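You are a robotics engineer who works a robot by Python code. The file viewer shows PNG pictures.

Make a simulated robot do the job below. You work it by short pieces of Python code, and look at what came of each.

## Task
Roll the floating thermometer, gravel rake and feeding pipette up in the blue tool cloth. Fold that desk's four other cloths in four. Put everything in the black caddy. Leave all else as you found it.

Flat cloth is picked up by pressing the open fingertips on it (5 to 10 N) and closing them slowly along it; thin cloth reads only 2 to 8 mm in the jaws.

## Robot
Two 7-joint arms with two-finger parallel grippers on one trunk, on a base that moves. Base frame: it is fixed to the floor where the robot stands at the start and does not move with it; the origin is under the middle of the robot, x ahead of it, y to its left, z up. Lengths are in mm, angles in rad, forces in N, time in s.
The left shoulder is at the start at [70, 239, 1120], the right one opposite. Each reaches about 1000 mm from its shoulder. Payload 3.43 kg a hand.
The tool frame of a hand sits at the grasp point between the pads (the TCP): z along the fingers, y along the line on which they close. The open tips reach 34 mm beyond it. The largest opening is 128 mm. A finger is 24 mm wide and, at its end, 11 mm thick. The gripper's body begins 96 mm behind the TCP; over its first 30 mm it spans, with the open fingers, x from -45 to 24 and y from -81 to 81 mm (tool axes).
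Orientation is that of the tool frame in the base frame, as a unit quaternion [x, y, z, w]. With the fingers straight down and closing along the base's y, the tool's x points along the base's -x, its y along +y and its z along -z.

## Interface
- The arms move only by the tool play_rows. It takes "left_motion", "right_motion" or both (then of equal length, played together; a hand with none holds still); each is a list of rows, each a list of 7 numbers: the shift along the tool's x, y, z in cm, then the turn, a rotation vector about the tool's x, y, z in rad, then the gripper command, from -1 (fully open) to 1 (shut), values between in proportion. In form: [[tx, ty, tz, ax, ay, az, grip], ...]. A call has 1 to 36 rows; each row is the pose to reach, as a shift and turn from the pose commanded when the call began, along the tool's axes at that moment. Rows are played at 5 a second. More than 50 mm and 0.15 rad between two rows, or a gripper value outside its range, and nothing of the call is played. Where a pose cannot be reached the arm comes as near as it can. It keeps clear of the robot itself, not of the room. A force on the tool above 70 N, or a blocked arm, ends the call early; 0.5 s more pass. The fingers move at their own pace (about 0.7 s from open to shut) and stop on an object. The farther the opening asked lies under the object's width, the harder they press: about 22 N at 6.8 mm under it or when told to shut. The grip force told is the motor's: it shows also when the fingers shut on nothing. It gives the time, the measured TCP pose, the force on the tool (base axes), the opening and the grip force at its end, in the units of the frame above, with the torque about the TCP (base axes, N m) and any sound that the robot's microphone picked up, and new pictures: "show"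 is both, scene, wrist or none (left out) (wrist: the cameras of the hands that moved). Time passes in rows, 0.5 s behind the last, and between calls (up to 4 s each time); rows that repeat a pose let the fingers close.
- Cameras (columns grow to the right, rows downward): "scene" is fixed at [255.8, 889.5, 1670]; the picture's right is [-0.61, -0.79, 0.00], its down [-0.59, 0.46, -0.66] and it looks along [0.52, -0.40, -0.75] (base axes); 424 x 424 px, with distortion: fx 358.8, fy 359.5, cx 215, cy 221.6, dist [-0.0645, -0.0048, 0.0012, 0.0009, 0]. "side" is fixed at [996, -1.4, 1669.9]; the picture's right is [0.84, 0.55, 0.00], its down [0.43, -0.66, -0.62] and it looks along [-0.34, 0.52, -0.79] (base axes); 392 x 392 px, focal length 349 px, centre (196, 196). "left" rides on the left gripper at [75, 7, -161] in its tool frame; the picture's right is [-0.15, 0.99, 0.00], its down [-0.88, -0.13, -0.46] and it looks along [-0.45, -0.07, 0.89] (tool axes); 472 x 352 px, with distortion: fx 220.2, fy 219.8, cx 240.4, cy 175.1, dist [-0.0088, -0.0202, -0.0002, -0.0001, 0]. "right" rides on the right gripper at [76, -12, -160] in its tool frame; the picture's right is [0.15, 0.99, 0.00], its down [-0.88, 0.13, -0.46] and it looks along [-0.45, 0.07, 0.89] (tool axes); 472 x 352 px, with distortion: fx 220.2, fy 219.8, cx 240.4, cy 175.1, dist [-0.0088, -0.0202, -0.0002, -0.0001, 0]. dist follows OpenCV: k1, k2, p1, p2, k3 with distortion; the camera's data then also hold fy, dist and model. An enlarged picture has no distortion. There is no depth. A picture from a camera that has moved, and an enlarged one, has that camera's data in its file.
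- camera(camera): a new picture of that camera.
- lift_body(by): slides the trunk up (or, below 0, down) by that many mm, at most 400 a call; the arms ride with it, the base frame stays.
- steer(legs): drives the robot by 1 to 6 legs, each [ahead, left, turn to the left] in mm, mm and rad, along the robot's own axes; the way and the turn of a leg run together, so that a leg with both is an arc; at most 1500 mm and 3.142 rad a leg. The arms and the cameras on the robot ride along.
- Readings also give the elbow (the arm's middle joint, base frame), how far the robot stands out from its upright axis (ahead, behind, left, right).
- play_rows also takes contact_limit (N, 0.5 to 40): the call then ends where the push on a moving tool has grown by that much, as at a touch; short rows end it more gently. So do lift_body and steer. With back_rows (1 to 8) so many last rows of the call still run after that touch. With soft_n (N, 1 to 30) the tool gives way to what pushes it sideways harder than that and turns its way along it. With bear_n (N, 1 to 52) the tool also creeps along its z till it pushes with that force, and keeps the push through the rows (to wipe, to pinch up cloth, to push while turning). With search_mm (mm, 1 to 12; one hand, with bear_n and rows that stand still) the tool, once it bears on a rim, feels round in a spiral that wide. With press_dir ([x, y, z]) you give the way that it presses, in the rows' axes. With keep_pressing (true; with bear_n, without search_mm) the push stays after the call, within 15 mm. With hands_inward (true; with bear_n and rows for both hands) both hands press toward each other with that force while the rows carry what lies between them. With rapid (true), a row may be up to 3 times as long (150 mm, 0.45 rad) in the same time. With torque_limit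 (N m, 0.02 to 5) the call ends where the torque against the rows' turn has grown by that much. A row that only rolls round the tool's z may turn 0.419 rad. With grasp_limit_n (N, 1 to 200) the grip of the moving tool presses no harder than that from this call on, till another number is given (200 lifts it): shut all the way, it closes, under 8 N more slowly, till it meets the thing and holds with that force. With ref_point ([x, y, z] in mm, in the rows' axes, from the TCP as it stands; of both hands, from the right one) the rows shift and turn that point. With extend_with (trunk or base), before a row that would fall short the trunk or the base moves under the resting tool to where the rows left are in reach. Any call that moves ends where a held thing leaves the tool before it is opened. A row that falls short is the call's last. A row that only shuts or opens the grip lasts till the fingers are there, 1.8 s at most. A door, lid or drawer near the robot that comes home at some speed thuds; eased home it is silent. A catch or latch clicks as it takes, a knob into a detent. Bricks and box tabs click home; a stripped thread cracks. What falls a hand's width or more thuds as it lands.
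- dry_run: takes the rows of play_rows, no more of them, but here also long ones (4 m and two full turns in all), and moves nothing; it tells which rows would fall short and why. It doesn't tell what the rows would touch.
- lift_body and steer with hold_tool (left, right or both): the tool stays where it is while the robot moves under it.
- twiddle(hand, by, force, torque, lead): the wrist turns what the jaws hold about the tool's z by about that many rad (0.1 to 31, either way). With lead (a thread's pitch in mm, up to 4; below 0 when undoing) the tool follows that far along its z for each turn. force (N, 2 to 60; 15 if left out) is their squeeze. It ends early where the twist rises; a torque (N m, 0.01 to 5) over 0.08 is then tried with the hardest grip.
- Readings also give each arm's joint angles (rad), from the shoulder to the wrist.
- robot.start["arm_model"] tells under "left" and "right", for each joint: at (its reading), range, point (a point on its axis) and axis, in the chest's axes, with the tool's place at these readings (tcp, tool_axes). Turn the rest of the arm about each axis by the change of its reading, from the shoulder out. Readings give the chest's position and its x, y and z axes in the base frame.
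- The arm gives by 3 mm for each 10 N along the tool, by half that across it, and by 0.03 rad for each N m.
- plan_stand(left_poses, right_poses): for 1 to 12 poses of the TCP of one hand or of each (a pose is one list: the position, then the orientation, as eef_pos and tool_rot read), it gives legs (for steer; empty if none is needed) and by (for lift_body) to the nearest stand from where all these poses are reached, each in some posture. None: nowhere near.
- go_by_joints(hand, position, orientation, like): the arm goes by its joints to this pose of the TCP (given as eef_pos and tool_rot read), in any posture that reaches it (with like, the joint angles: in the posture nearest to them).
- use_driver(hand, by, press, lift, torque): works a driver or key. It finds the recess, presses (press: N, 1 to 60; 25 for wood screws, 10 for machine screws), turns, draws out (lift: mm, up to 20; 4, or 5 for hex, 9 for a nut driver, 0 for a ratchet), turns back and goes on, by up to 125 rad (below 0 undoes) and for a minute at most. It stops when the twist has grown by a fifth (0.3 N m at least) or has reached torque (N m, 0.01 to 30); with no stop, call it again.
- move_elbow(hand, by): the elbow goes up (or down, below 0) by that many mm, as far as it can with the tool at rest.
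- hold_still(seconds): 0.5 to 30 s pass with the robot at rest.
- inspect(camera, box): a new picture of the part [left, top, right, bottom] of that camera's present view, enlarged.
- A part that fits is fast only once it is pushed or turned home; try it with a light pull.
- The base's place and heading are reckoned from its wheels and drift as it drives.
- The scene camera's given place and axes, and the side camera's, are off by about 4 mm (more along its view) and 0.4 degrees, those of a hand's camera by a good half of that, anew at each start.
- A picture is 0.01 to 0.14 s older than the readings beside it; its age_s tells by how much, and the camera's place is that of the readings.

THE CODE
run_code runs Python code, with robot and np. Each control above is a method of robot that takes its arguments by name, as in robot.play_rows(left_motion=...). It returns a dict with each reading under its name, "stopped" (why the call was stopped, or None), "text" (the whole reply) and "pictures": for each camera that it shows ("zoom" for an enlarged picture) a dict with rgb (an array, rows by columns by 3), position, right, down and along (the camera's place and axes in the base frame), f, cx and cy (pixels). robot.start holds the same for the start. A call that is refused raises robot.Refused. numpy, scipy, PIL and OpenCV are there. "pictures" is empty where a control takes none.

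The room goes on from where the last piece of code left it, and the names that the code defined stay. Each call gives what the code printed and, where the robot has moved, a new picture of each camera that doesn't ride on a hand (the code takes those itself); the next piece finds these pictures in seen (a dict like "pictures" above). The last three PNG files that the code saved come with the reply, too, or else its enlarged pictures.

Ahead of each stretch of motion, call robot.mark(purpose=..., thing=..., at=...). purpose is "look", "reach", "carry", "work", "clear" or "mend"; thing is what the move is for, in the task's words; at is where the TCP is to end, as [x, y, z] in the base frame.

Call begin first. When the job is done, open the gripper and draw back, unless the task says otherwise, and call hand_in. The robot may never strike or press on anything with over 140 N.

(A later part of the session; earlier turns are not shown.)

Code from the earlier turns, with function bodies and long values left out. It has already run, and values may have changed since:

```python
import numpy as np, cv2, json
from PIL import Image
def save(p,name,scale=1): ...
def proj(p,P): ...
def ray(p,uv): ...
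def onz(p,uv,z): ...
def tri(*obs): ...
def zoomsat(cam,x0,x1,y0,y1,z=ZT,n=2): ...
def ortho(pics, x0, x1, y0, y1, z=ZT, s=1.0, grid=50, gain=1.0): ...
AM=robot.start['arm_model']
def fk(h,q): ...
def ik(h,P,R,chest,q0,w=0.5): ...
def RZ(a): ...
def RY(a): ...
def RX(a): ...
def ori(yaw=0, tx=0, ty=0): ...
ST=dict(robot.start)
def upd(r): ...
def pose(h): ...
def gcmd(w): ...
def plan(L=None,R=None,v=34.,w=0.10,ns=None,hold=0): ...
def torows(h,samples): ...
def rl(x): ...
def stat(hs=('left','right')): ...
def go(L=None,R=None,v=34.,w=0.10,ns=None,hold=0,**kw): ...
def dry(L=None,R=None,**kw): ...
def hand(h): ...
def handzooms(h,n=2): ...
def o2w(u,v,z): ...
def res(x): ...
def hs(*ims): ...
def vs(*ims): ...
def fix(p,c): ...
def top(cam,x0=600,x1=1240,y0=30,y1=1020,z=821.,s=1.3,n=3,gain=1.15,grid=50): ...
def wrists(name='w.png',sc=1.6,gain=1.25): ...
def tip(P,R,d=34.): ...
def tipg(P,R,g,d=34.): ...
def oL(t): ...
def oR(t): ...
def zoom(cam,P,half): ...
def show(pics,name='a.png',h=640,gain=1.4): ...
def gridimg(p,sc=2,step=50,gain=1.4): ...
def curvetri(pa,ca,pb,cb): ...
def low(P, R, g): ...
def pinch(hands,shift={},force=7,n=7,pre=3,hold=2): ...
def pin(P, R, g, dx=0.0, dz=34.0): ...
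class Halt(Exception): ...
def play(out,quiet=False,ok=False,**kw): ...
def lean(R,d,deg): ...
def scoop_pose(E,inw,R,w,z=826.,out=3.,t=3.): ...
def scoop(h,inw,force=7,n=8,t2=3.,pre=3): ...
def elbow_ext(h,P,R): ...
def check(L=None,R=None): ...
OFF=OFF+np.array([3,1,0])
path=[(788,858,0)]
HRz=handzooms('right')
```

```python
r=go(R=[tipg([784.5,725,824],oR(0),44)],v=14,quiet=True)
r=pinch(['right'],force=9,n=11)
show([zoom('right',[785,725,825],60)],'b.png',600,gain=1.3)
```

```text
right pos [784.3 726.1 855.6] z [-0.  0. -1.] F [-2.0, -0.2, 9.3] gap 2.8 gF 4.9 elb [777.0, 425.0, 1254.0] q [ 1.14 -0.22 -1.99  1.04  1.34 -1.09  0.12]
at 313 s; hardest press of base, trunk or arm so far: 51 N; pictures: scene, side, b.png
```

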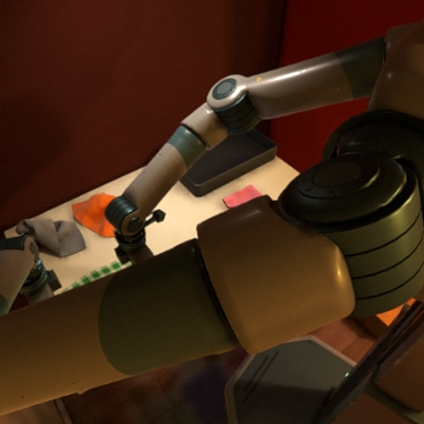

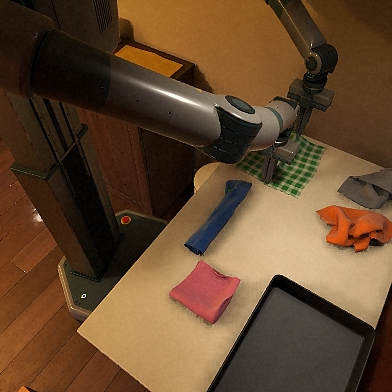

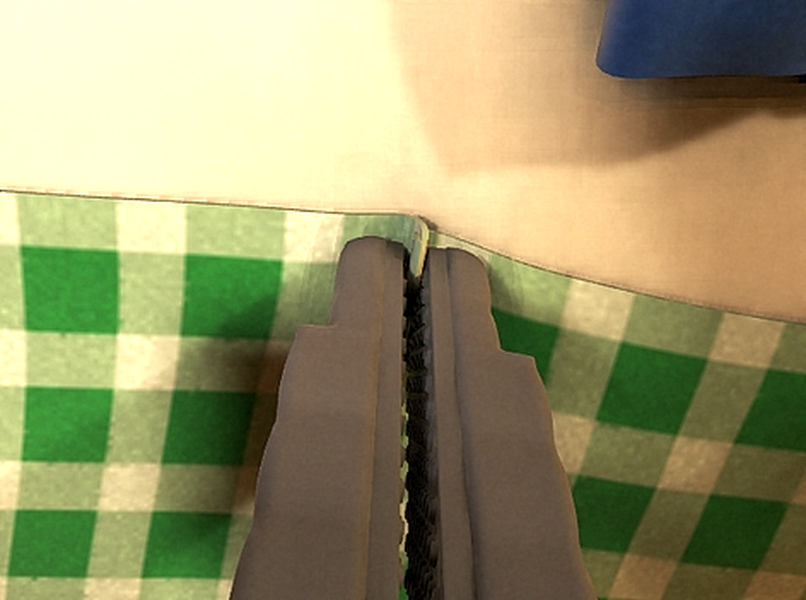

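```python
robot.mark(purpose='work',thing='green cloth, fold in half',at=[675,838,862])
path=[(788,865,0),(792,920,0),(815,955,0)]
r=go([tipg([x+3.3,954,z],oL(t),0) for x,z,t in path],[tipg([x-3.3,723,z-6],oR(t),0) for x,z,t in path],v=16)
wrists()
```

```text
left pos [818.1 954.2 988.8] z [-0.   -0.01 -1.  ] F [0.5, 0.2, -1.0] gap 2.5 gF 22.1 elb [511.0, 1053.0, 1338.0] q [ 1.22  0.9  -1.61  1.55  1.36 -1.26 -1.18]
right pos [810.9 721.5 979. ] z [-0.  0. -1.] F [-0.6, 0.4, -1.5] gap 2.8 gF 4.6 elb [823.0, 399.0, 1332.0] q [ 1.34 -0.12 -1.88  1.28  1.42 -1.24  0.18]
at 316 s; hardest press of base, trunk or arm so far: 51 N; pictures: scene, side, w.png
```

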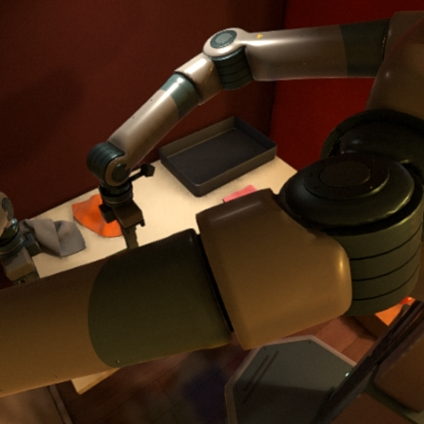

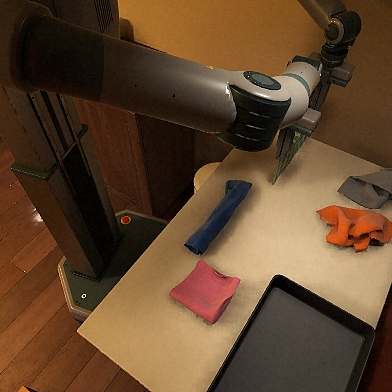

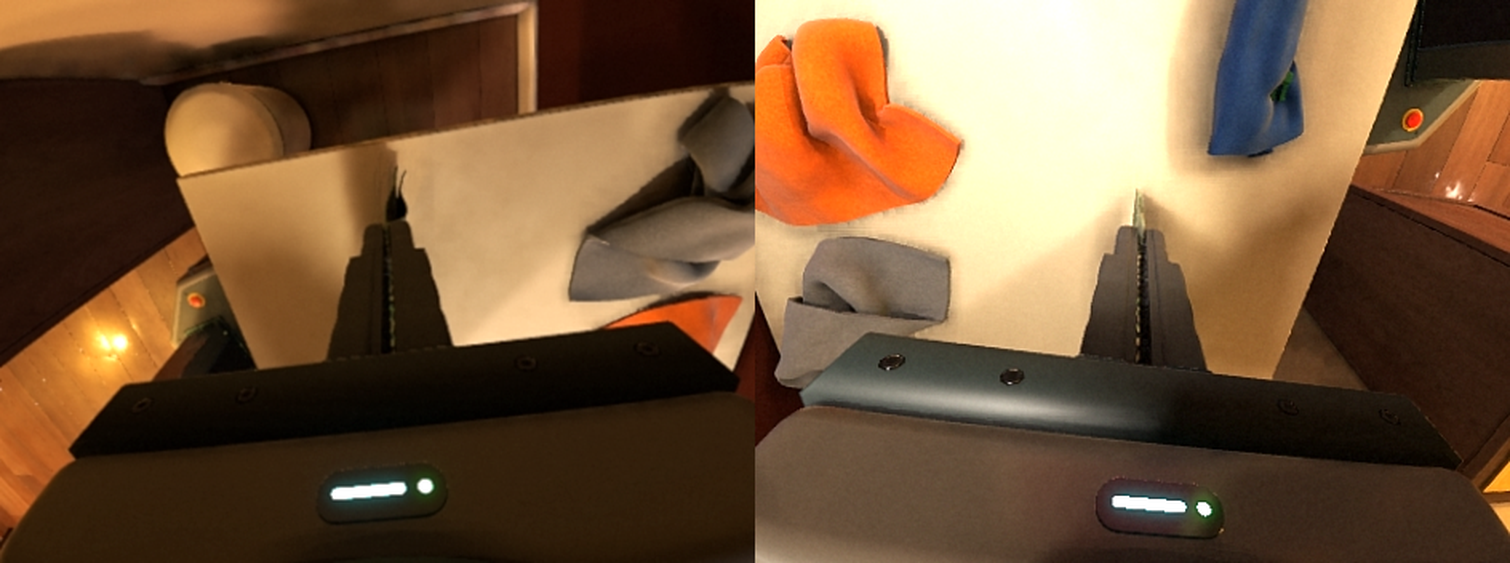

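```python
path=[(816,943,0,6,0),(801,933,0,6,0),(777,920,-2,5,1),(731,875,-8,2,4),(696,838,-12,0,6),(684,827,-12,0,6)]
L=[tipg([x+3,952,z],oL(t),0) for x,z,t,dz,dx in path]; R=[tipg([x-3+dx,720,z-dz],oR(t),0) for x,z,t,dz,dx in path]
check(L[-2:]); dry(L,R,v=16)
r=go(L,R,v=16)
robot.mark(purpose='clear',thing='green cloth',at=[700,838,920])
L=[tipg([677,952,829],oL(-8),22),tipg([662,952,836],oL(0),22),tipg([690,935,885],oL(0),26)]
R=[tipg([677,720,829],oR(-8),22),tipg([658,720,837],oR(0),22),tipg([690,715,885],oR(0),26)]
check(L)
r=go(L,R,ns=[2,2,3])
HRz=handzooms('right'); HLz=handzooms('left'); hs(ortho(HLz,610,860,830,1010,823,3,gain=1.1),ortho(HRz,610,860,650,830,823,3,gain=1.1)).save('a.png')
```

```text
left [692. 952. 871.] 535 [ 430. 1083. 1331.]
left [680. 952. 860.] 535 [ 426. 1082. 1327.]
dry 16 every row is in reach
left pos [680.5 952.4 860. ] z [ 0.21  0.   -0.98] F [0.4, 0.3, 0.5] gap 2.5 gF 21.9 elb [390.0, 1078.0, 1296.0] q [ 0.87  1.12 -1.65  1.8   0.86 -0.8  -0.88]
right pos [680.6 720.7 860. ] z [ 0.21 -0.   -0.98] F [-0.1, 0.1, -0.9] gap 2.8 gF 4.6 elb [755.0, 437.0, 1232.0] q [ 1.08 -0.26 -2.04  1.37  0.94 -1.3   0.62]
left [672. 952. 863.] 537 [ 429. 1082. 1328.]
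left [662. 952. 870.] 544 [ 440. 1079. 1327.]
left [690. 935. 919.] 525 [ 449. 1080. 1343.]
left pos [690.5 935.4 918.9] z [-0.  0. -1.] F [0.4, 0.1, -0.9] gap 25.4 gF 0.1 elb [429.0, 1078.0, 1319.0] q [ 1.04  1.08 -1.67  1.84  1.14 -1.12 -0.98]
right pos [690.3 715.2 918.7] z [-0. -0. -1.] F [-0.3, 0.0, -0.7] gap 26.0 gF 0.0 elb [790.0, 406.0, 1257.0] q [ 1.15 -0.16 -1.88  1.45  1.17 -1.31  0.44]
at 322 s; hardest press of base, trunk or arm so far: 51 N; pictures: scene, side, a.png
```

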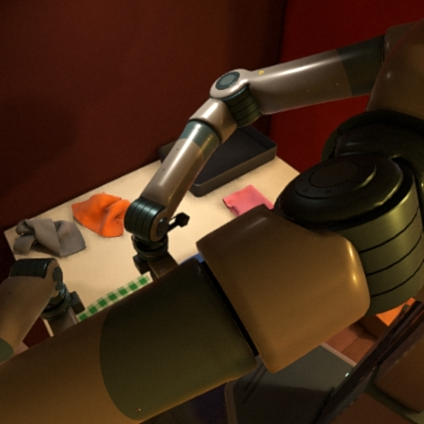

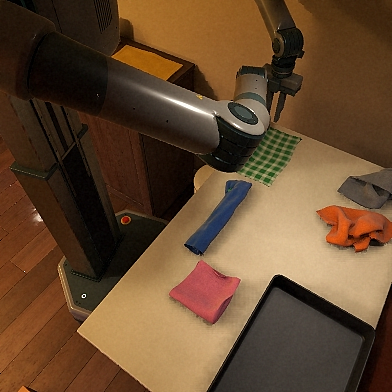

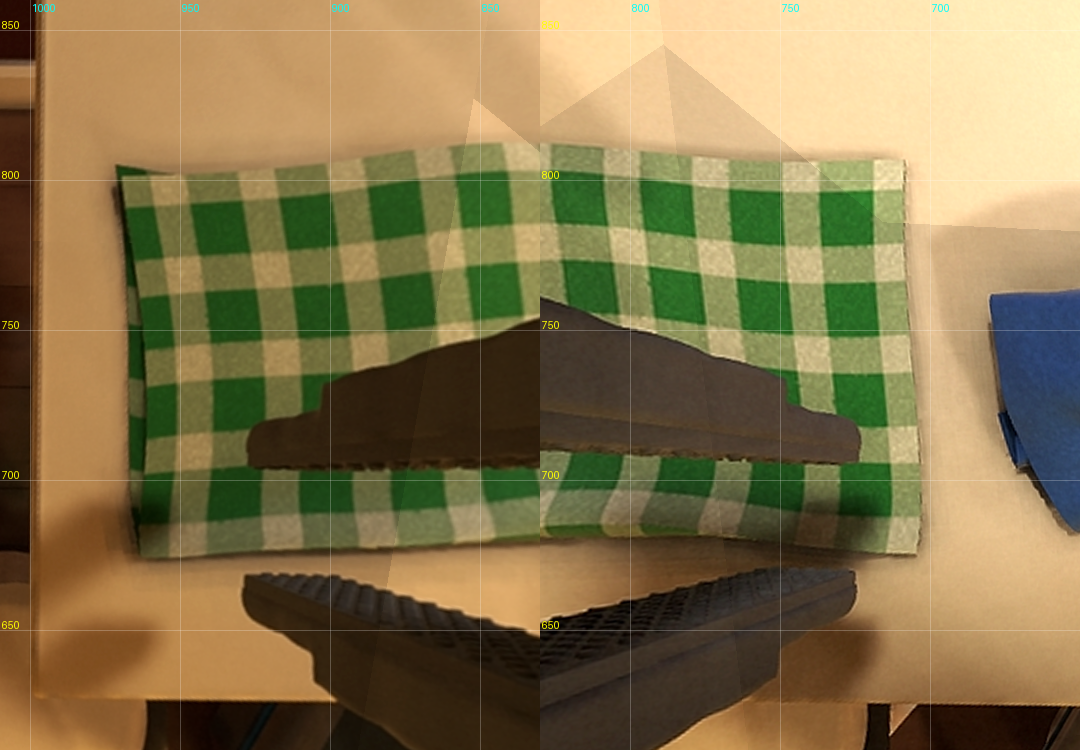

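```python
stat()
im=top('side',620,1220,40,1010,s=1.0)
import inspect as _i
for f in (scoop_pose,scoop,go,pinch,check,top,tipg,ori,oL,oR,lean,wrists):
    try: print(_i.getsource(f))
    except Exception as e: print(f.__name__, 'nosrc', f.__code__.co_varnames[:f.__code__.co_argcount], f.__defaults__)
print(type(im))
```

```text
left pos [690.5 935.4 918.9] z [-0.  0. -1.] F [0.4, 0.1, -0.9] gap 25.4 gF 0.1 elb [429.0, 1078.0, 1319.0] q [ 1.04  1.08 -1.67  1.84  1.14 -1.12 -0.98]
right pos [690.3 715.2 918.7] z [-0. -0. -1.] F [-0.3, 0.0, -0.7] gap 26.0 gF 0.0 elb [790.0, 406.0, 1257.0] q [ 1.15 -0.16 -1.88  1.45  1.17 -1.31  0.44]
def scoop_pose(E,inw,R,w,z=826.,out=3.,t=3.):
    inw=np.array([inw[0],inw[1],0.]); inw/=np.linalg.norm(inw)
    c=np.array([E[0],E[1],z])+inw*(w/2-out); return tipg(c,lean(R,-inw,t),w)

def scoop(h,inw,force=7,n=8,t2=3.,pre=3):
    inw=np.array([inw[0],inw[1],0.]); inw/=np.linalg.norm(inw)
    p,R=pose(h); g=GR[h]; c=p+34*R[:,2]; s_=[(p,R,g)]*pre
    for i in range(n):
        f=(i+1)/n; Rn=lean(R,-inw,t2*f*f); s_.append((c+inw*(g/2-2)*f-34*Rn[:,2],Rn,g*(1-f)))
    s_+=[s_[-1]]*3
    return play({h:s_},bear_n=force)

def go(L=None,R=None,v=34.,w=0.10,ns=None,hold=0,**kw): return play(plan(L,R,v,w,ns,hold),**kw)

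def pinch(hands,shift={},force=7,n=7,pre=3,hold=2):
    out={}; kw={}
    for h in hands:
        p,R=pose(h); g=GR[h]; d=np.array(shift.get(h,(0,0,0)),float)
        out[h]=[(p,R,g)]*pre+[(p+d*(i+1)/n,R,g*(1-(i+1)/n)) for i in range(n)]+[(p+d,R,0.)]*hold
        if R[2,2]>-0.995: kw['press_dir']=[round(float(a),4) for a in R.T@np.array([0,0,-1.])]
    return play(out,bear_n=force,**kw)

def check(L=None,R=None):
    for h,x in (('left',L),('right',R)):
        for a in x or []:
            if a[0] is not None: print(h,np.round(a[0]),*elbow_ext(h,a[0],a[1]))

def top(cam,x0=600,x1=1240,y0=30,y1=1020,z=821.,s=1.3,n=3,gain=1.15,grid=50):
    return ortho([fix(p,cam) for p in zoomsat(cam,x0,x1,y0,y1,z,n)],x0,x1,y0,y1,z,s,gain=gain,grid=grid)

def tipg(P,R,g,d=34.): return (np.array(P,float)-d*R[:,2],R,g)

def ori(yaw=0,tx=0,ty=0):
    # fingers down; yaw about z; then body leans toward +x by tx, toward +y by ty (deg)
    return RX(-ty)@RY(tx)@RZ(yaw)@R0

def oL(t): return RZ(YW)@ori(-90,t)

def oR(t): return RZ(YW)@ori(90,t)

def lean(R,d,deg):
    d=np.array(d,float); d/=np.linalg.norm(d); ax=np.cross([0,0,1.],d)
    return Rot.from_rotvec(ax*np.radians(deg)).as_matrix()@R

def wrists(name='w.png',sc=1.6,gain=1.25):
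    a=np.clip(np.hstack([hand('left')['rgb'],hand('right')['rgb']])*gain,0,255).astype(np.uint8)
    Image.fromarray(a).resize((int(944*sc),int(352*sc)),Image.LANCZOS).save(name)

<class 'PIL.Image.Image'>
at 322 s; hardest press of base, trunk or arm so far: 51 N; pictures: 742_zoom.png, 743_zoom.png, 744_zoom.png
```

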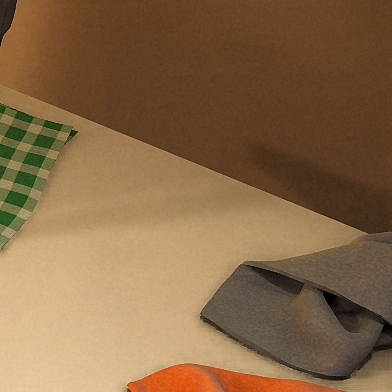

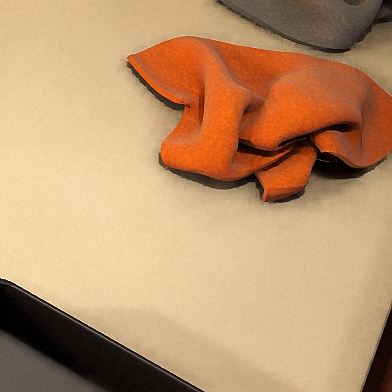

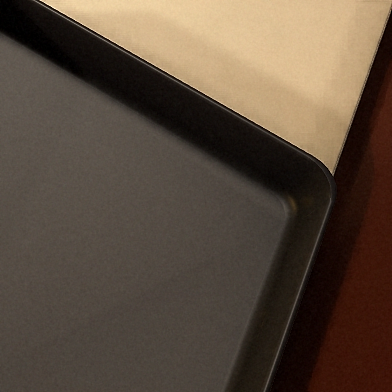

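```python
im.save('t.png'); wrists()
r=robot.camera(camera='side'); Image.fromarray(r['pictures']['side']['rgb']).resize((784,784),Image.LANCZOS).save('s.png')
```

```text
at 322 s; hardest press of base, trunk or arm so far: 51 N; pictures: t.png, w.png, s.png
```

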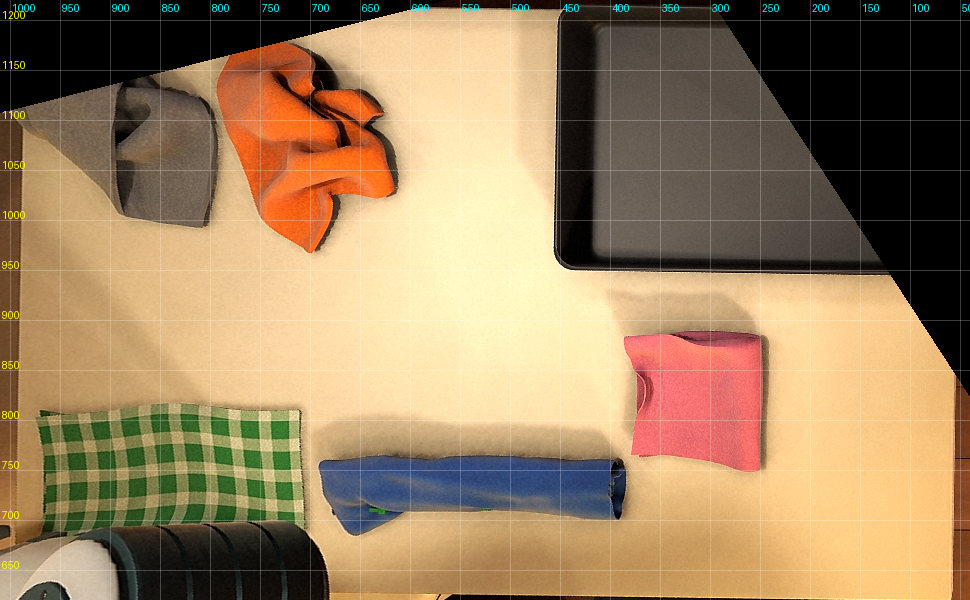

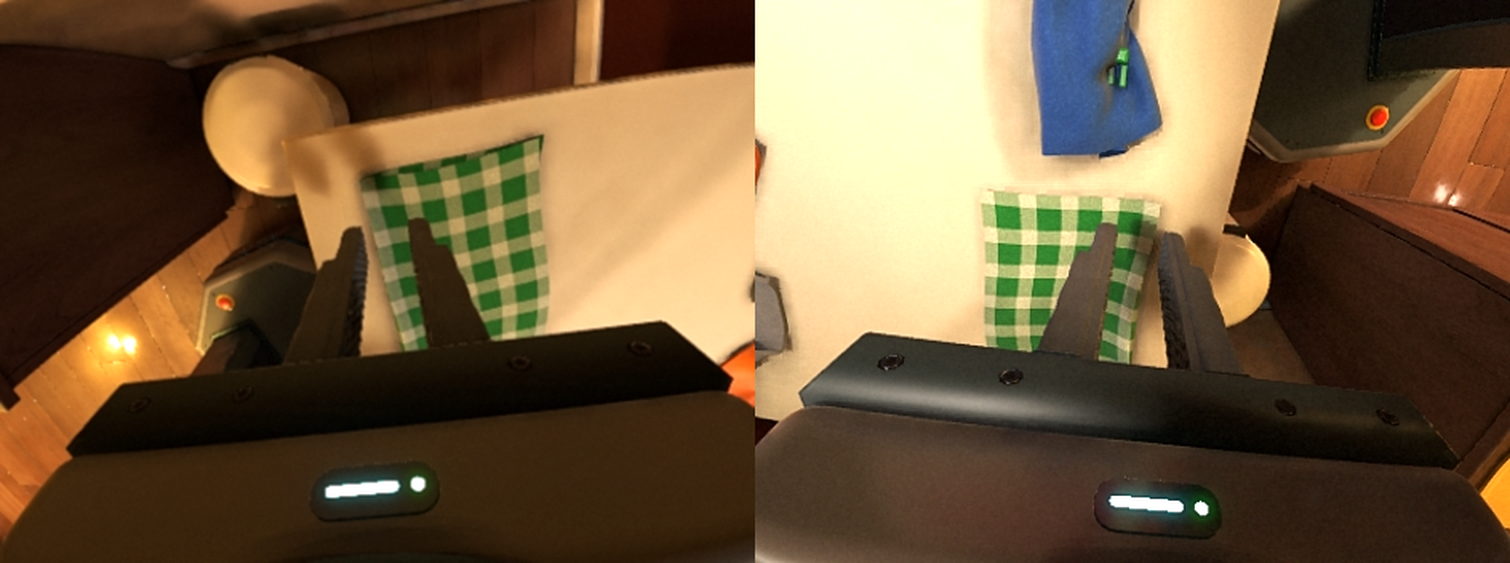

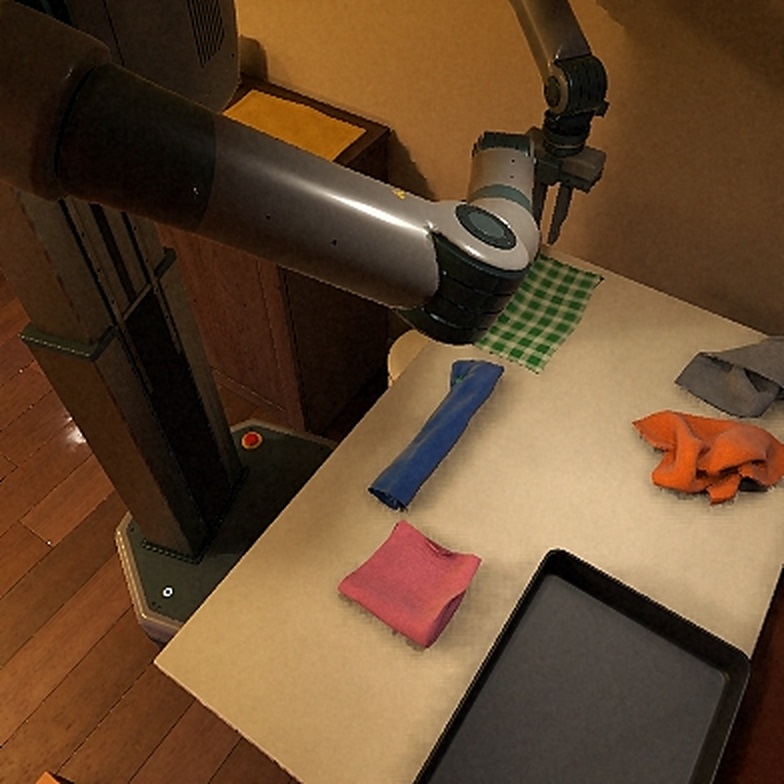

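```python
a=zoom('side',(1075,690,835),45); b=zoom('side',(1080,880,835),45)
show([a,b],'a.png',h=800,gain=1.25)
r=robot.camera(camera='scene'); Image.fromarray(r['pictures']['scene']['rgb']).resize((848,848),Image.LANCZOS).save('s.png')
o=ortho(handzooms('right'),650,850,660,900,823.,3.,gain=1.2,grid=25); o2=ortho(handzooms('left'),650,850,800,1000,823.,3.,gain=1.2,grid=25)
hs(o2,o).save('t.png')
```

```text
at 322 s; hardest press of base, trunk or arm so far: 51 N; pictures: a.png, s.png, t.png
```

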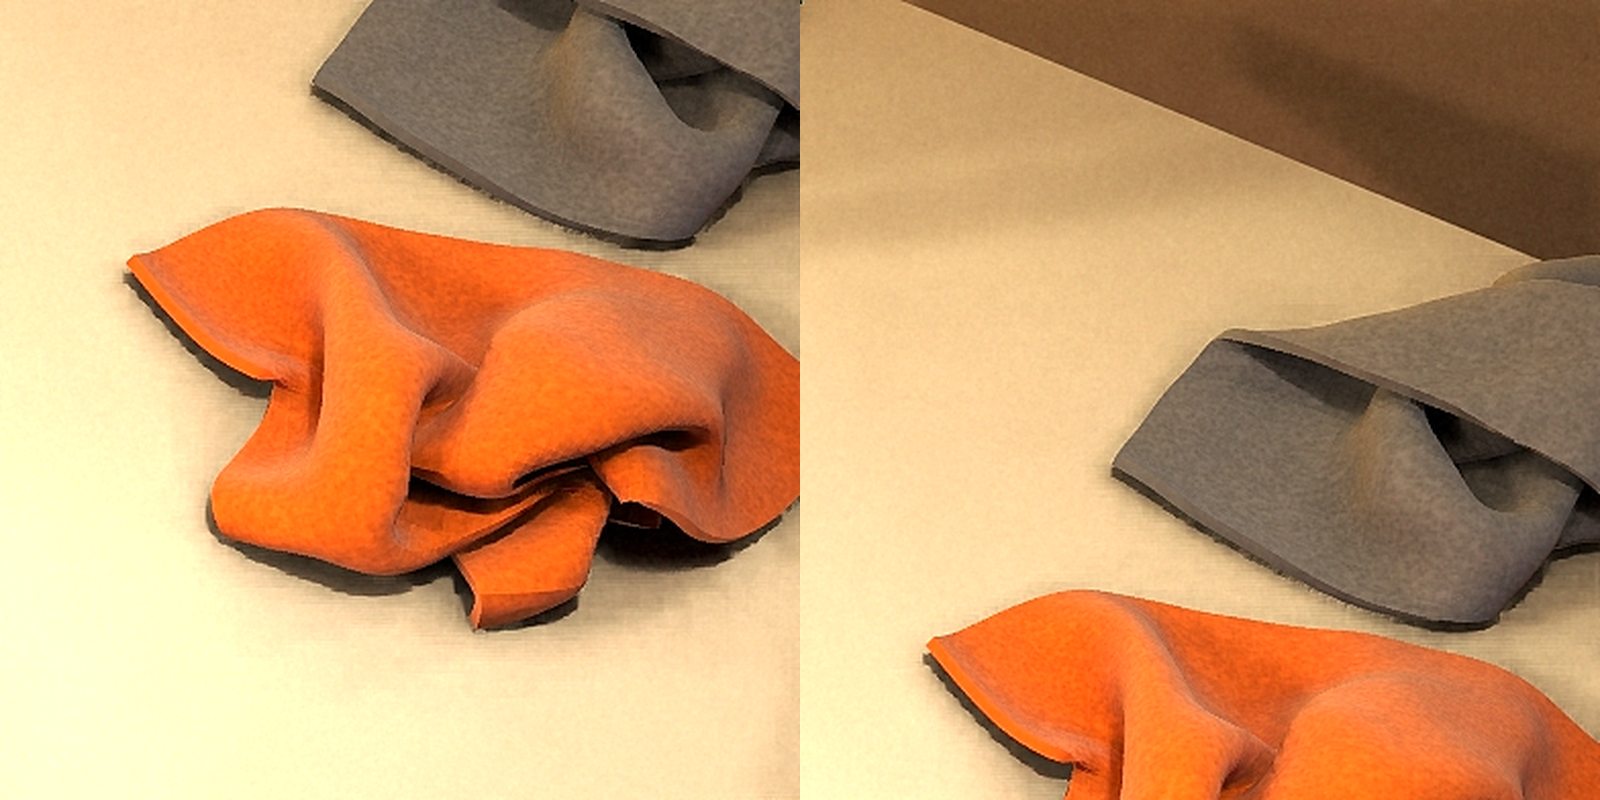

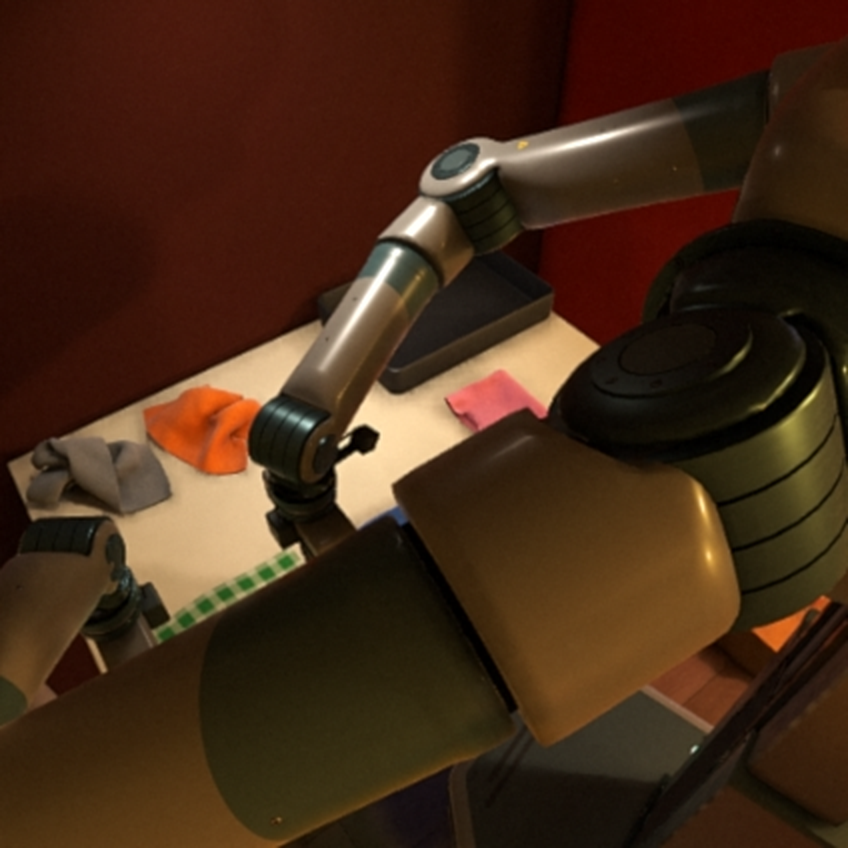

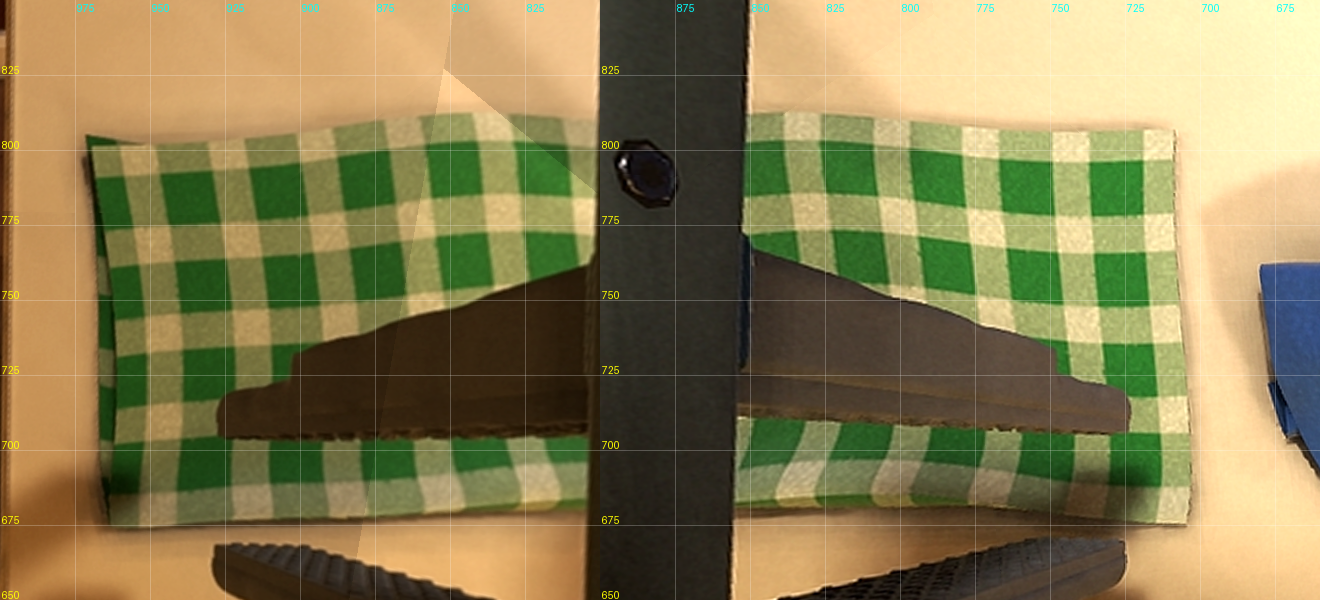

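```python
a=zoom('scene',(1075,700,835),36); b=zoom('scene',(1090,885,835),40)
show([a,b],'a.png',h=800,gain=1.7)
SC_o,SC_g=a,b
top('scene',940,1220,580,1010,z=825.,s=3.,n=3,gain=1.7,grid=25).save('t.png')
top('side',940,1220,580,1010,z=825.,s=3.,n=3,gain=1.2,grid=25).save('s.png')
```

```text
at 322 s; hardest press of base, trunk or arm so far: 51 N; pictures: a.png, t.png, s.png
```

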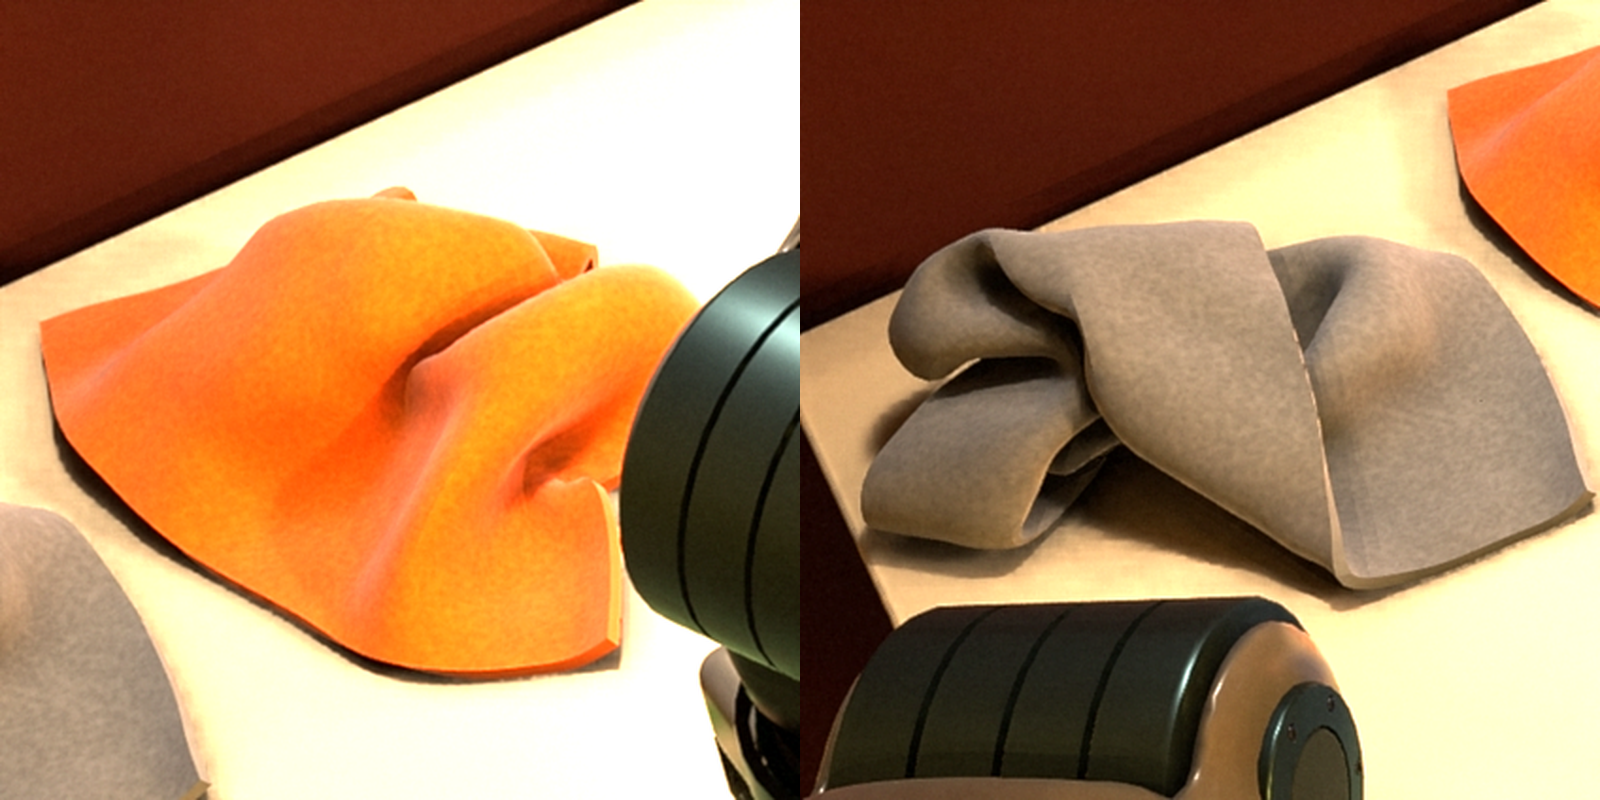

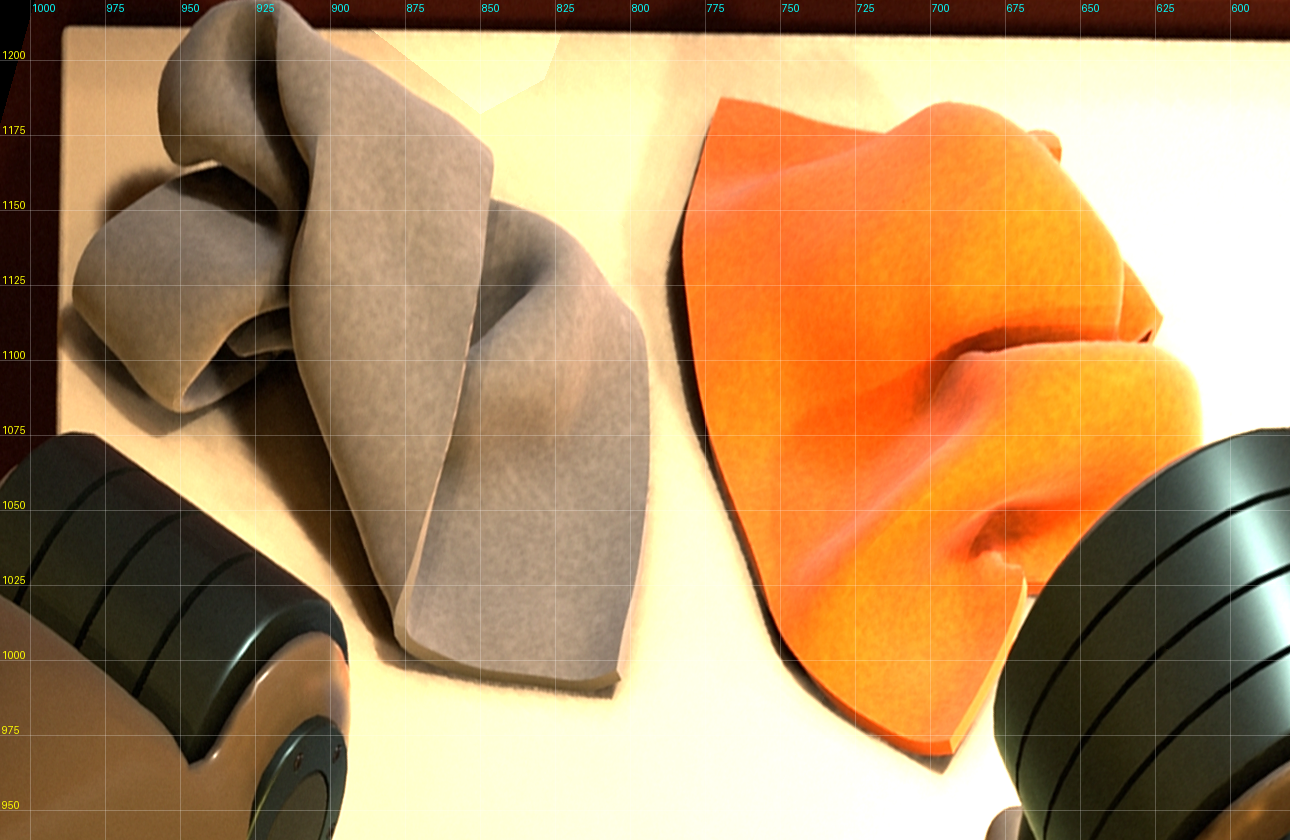

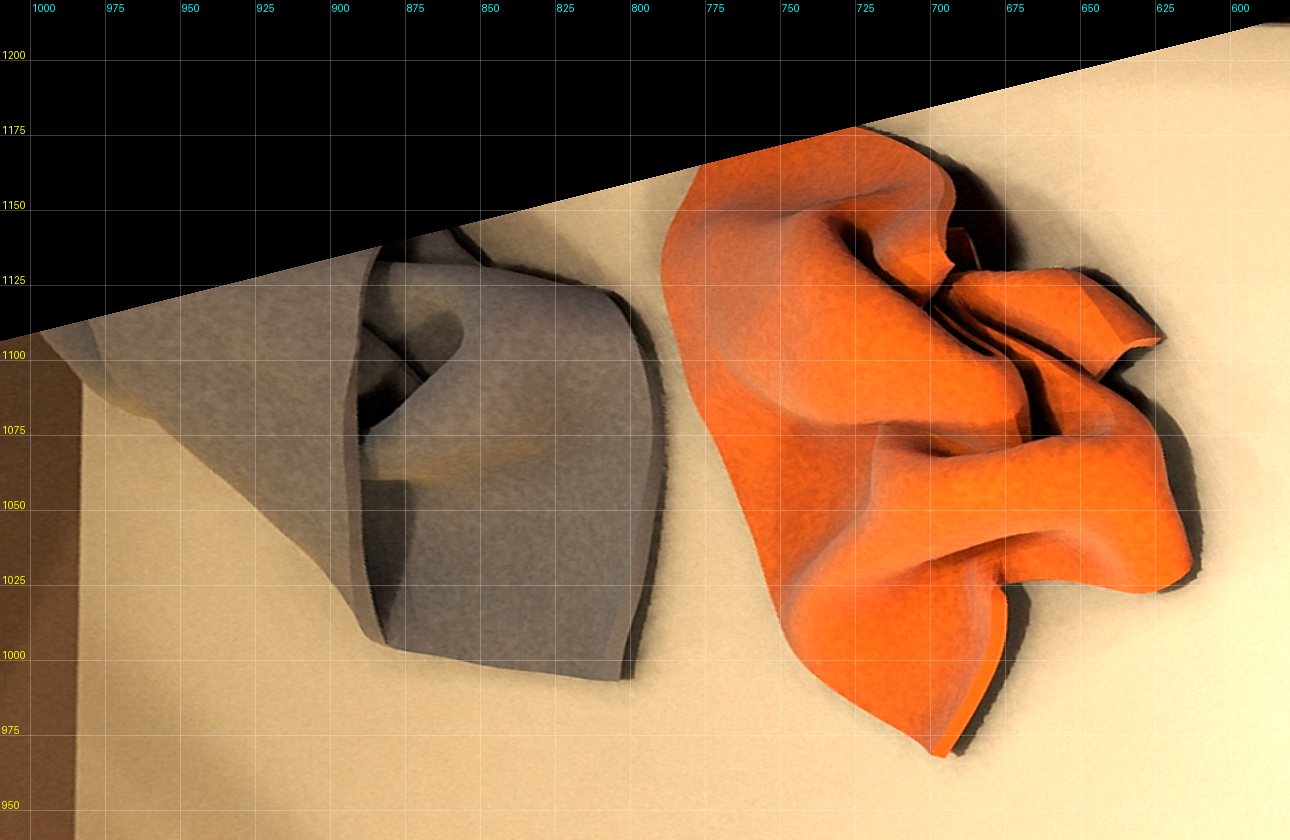

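```python
print(ST['text'] if 'text' in ST else list(ST.keys()))
print(AM['left']['range'],AM['right']['range'])
E=(739,967); inw=(0,-1)
Rg=ori(0)
sp=scoop_pose(E,inw,Rg,38,z=824.5)
print(sp[0])
def arc(h_x,y0,y1,R,g=0.):
    pass
Lw=[(sp[0]+[0,0,30],sp[1],38),sp]
check(L=Lw)
Rw=[((790,560,960),ori(80),38),((880,440,985),ori(60),38)]
check(R=Rw)
dry(L=Lw,R=Rw)
ch=np.array(ST['chest position']); print(ch)
```

```text
clock: 322.1
left_eef_pos: [690.5, 935.4, 918.9]
left_tool_rot: [0.717, 0.697, -0.001, -0.002]
left_ft_force: [0.4, 0.1, -0.9]
left_moment: [0.0, 0.05, 0.0]
left_finger_gap: 25.4
left_grasp_force: 0.1
left_joint angles: [1.045, 1.075, -1.667, 1.836, 1.145, -1.115, -0.983]
left_elbow: [429.0, 1078.0, 1319.0]
right_eef_pos: [690.3, 715.2, 918.7]
right_tool_rot: [-0.698, 0.716, -0.001, -0.002]
right_ft_force: [-0.3, 0.0, -0.7]
right_moment: [-0.02, -0.06, -0.01]
right_finger_gap: 26.0
right_grasp_force: 0.0
right_joint angles: [1.148, -0.159, -1.878, 1.45, 1.169, -1.309, 0.442]
right_elbow: [790.0, 406.0, 1257.0]
left joints allow a turn about the tool's z of: [2.094, -4.189]
right joints allow a turn about the tool's z of: [2.967, -3.491]
trunk travel left (down, up): [-918.0, 22.0]
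robot x, y, heading: [319.8, 426.4, 0.254]
stands out: [560.0, 300.0, 680.0, 300.0]
chest position: [325.6, 432.7, 1437.4]
chest axes: [[0.967, 0.2549, -0.0037], [-0.2549, 0.967, -0.0023], [0.003, 0.0032, 1.0]]
hardest press of base, trunk or arm so far: 51 N
[[-1.15192, 2.96706], [-0.40143, 2.56563], [-2.56563, 2.56563], [0.03491, 2.51327], [-2.86234, 2.86234], [-2.00713, 2.00713], [-3.00197, 3.00197]] [[-1.15192, 2.96706], [-0.40143, 2.56563], [-2.56563, 2.56563], [0.03491, 2.51327], [-2.86234, 2.86234], [-2.00713, 2.00713], [-3.00197, 3.00197]]
[739.    952.779 858.453]
left [739. 953. 888.] 590 [ 482. 1063. 1321.]
left [739. 953. 858.] 607 [ 489. 1054. 1304.]
right [790 560 960] 540 [ 801.  222. 1188.]
right [880 440 985] 530 [ 822.  108. 1250.]
dry 22 every row is in reach
[ 325.6  432.7 1437.4]
at 322 s; hardest press of base, trunk or arm so far: 51 N; pictures: scene, side
```

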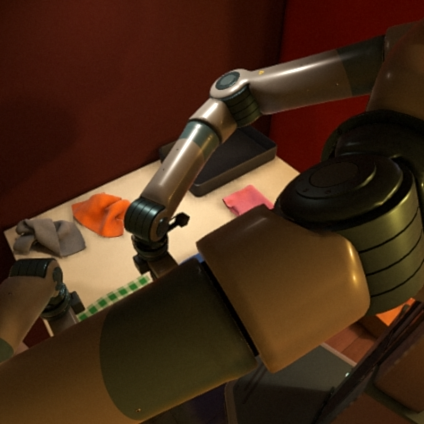

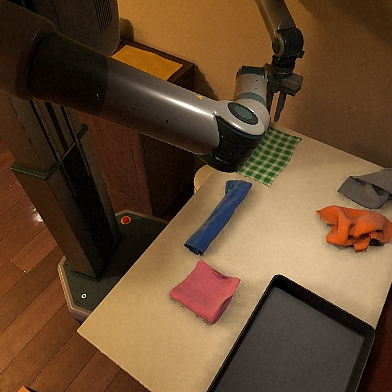

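```python
robot.mark(purpose='reach',thing='green cloth',at=[float(a) for a in sp[0]])
Lw=[(sp[0]+[-3,-1,26],ori(-6),38),sp]
Rw=[((900,520,985),ori(62),38),((915,500,990),ori(60),38)]
go(L=Lw,R=Rw,w=0.125)
wrists()
```

```text
left pos [739.3 952.2 858.5] z [ 0.   -0.05 -1.  ] F [-2.4, 0.7, 0.7] gap 38.4 gF 0.0 elb [454.0, 1050.0, 1264.0] q [ 0.88  0.94 -1.48  1.52  1.22 -1.06  0.38]
right pos [914.6 499.9 989.6] z [-0. -0. -1.] F [-1.5, -0.4, -0.5] gap 37.8 gF 0.0 elb [864.0, 178.0, 1329.0] q [ 1.32  0.41 -1.77  1.61  1.31 -1.29  0.48]
at 326 s; hardest press of base, trunk or arm so far: 51 N; pictures: scene, side, w.png
```

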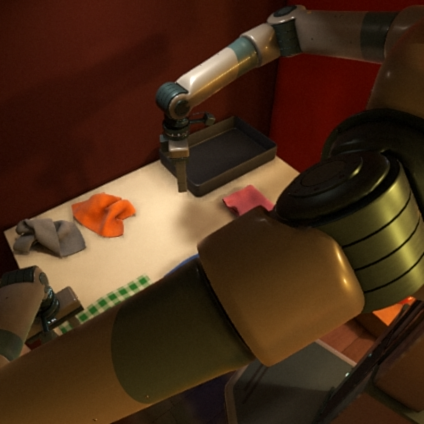

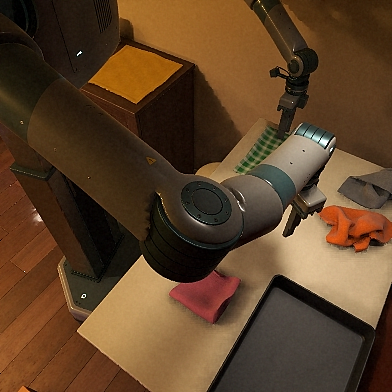

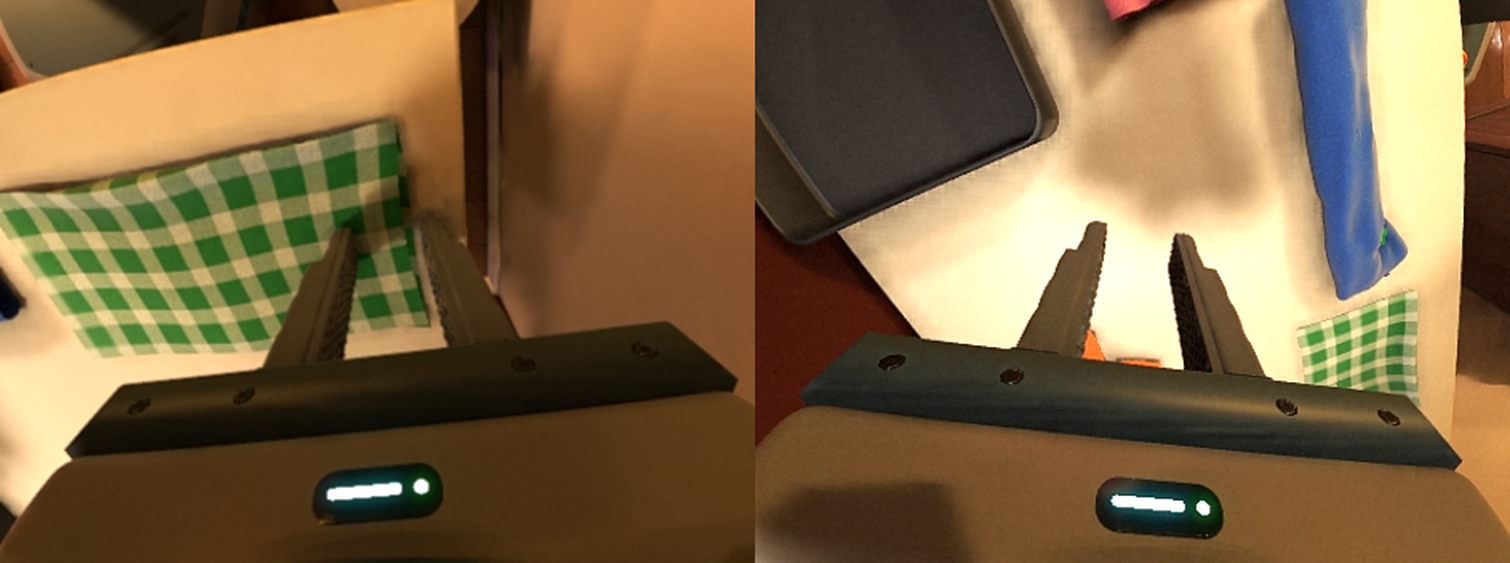

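```python
robot.mark(purpose='reach',thing='green cloth',at=[739.,936.,856.])
scoop('left',inw)
a=robot.inspect(camera='left',box=[170,60,330,220])['pictures']['zoom']
show([a,hand('left')],'a.png',h=600,gain=1.4)
```

```text
left pos [739.5 939.  855.2] z [ 0.   -0.1  -0.99] F [-2.3, 4.8, 6.1] gap 6.8 gF 9.4 elb [454.0, 1047.0, 1259.0] q [ 0.87  0.94 -1.47  1.51  1.26 -1.05  0.35]
at 329 s; hardest press of base, trunk or arm so far: 51 N; pictures: scene, side, a.png
```

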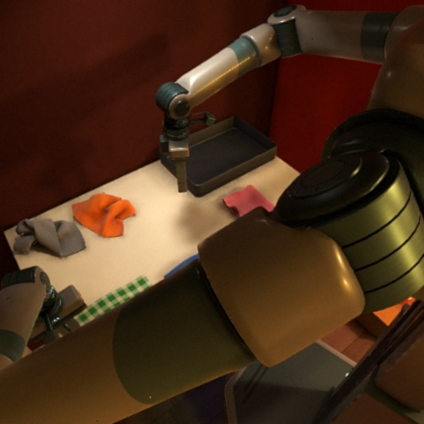

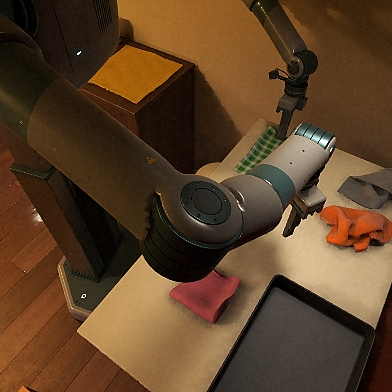

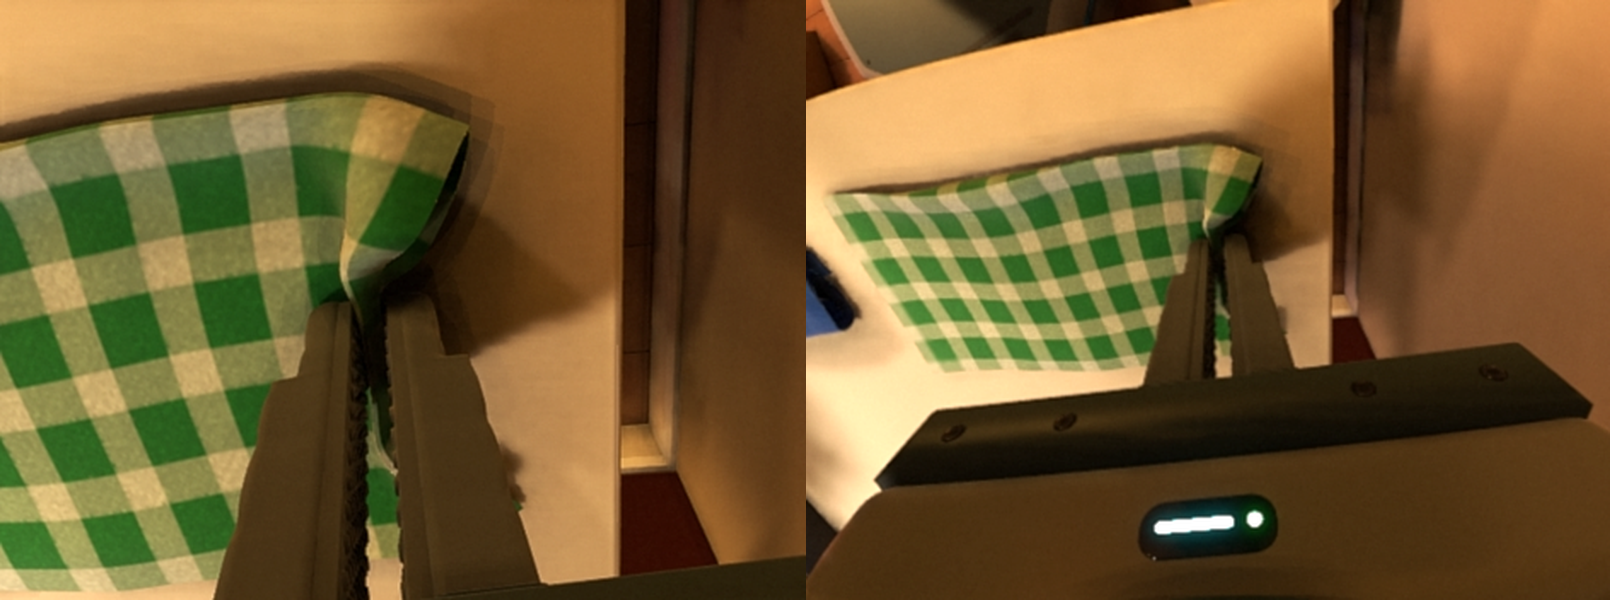

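```python
pts=[(926,850,2),(900,887,-8),(865,907,-17),(828,911,-25),(790,899,-32),(760,872,-38),(742,840,-42)]
Lw=[tipg((741,y,z),ori(0,0,t),0.) for y,z,t in pts]
check(L=Lw[-1:]); 
robot.mark(purpose='work',thing='green cloth',at=[float(a) for a in Lw[-1][0]])
go(L=Lw,v=24.)
wrists()
top('side',650,870,640,1000,z=824.,s=3.,n=2,grid=25).save('t.png')
```

```text
left [741. 719. 865.] 584 [ 613.  849. 1165.]
left pos [739.6 716.3 864.3] z [ 0.    0.66 -0.75] F [-2.1, 2.0, 1.6] gap 4.7 gF 21.6 elb [654.0, 842.0, 1211.0] q [ 1.03  0.25 -2.    1.62  0.82 -1.82  1.4 ]
at 333 s; hardest press of base, trunk or arm so far: 51 N; pictures: scene, side, w.png, t.png
```

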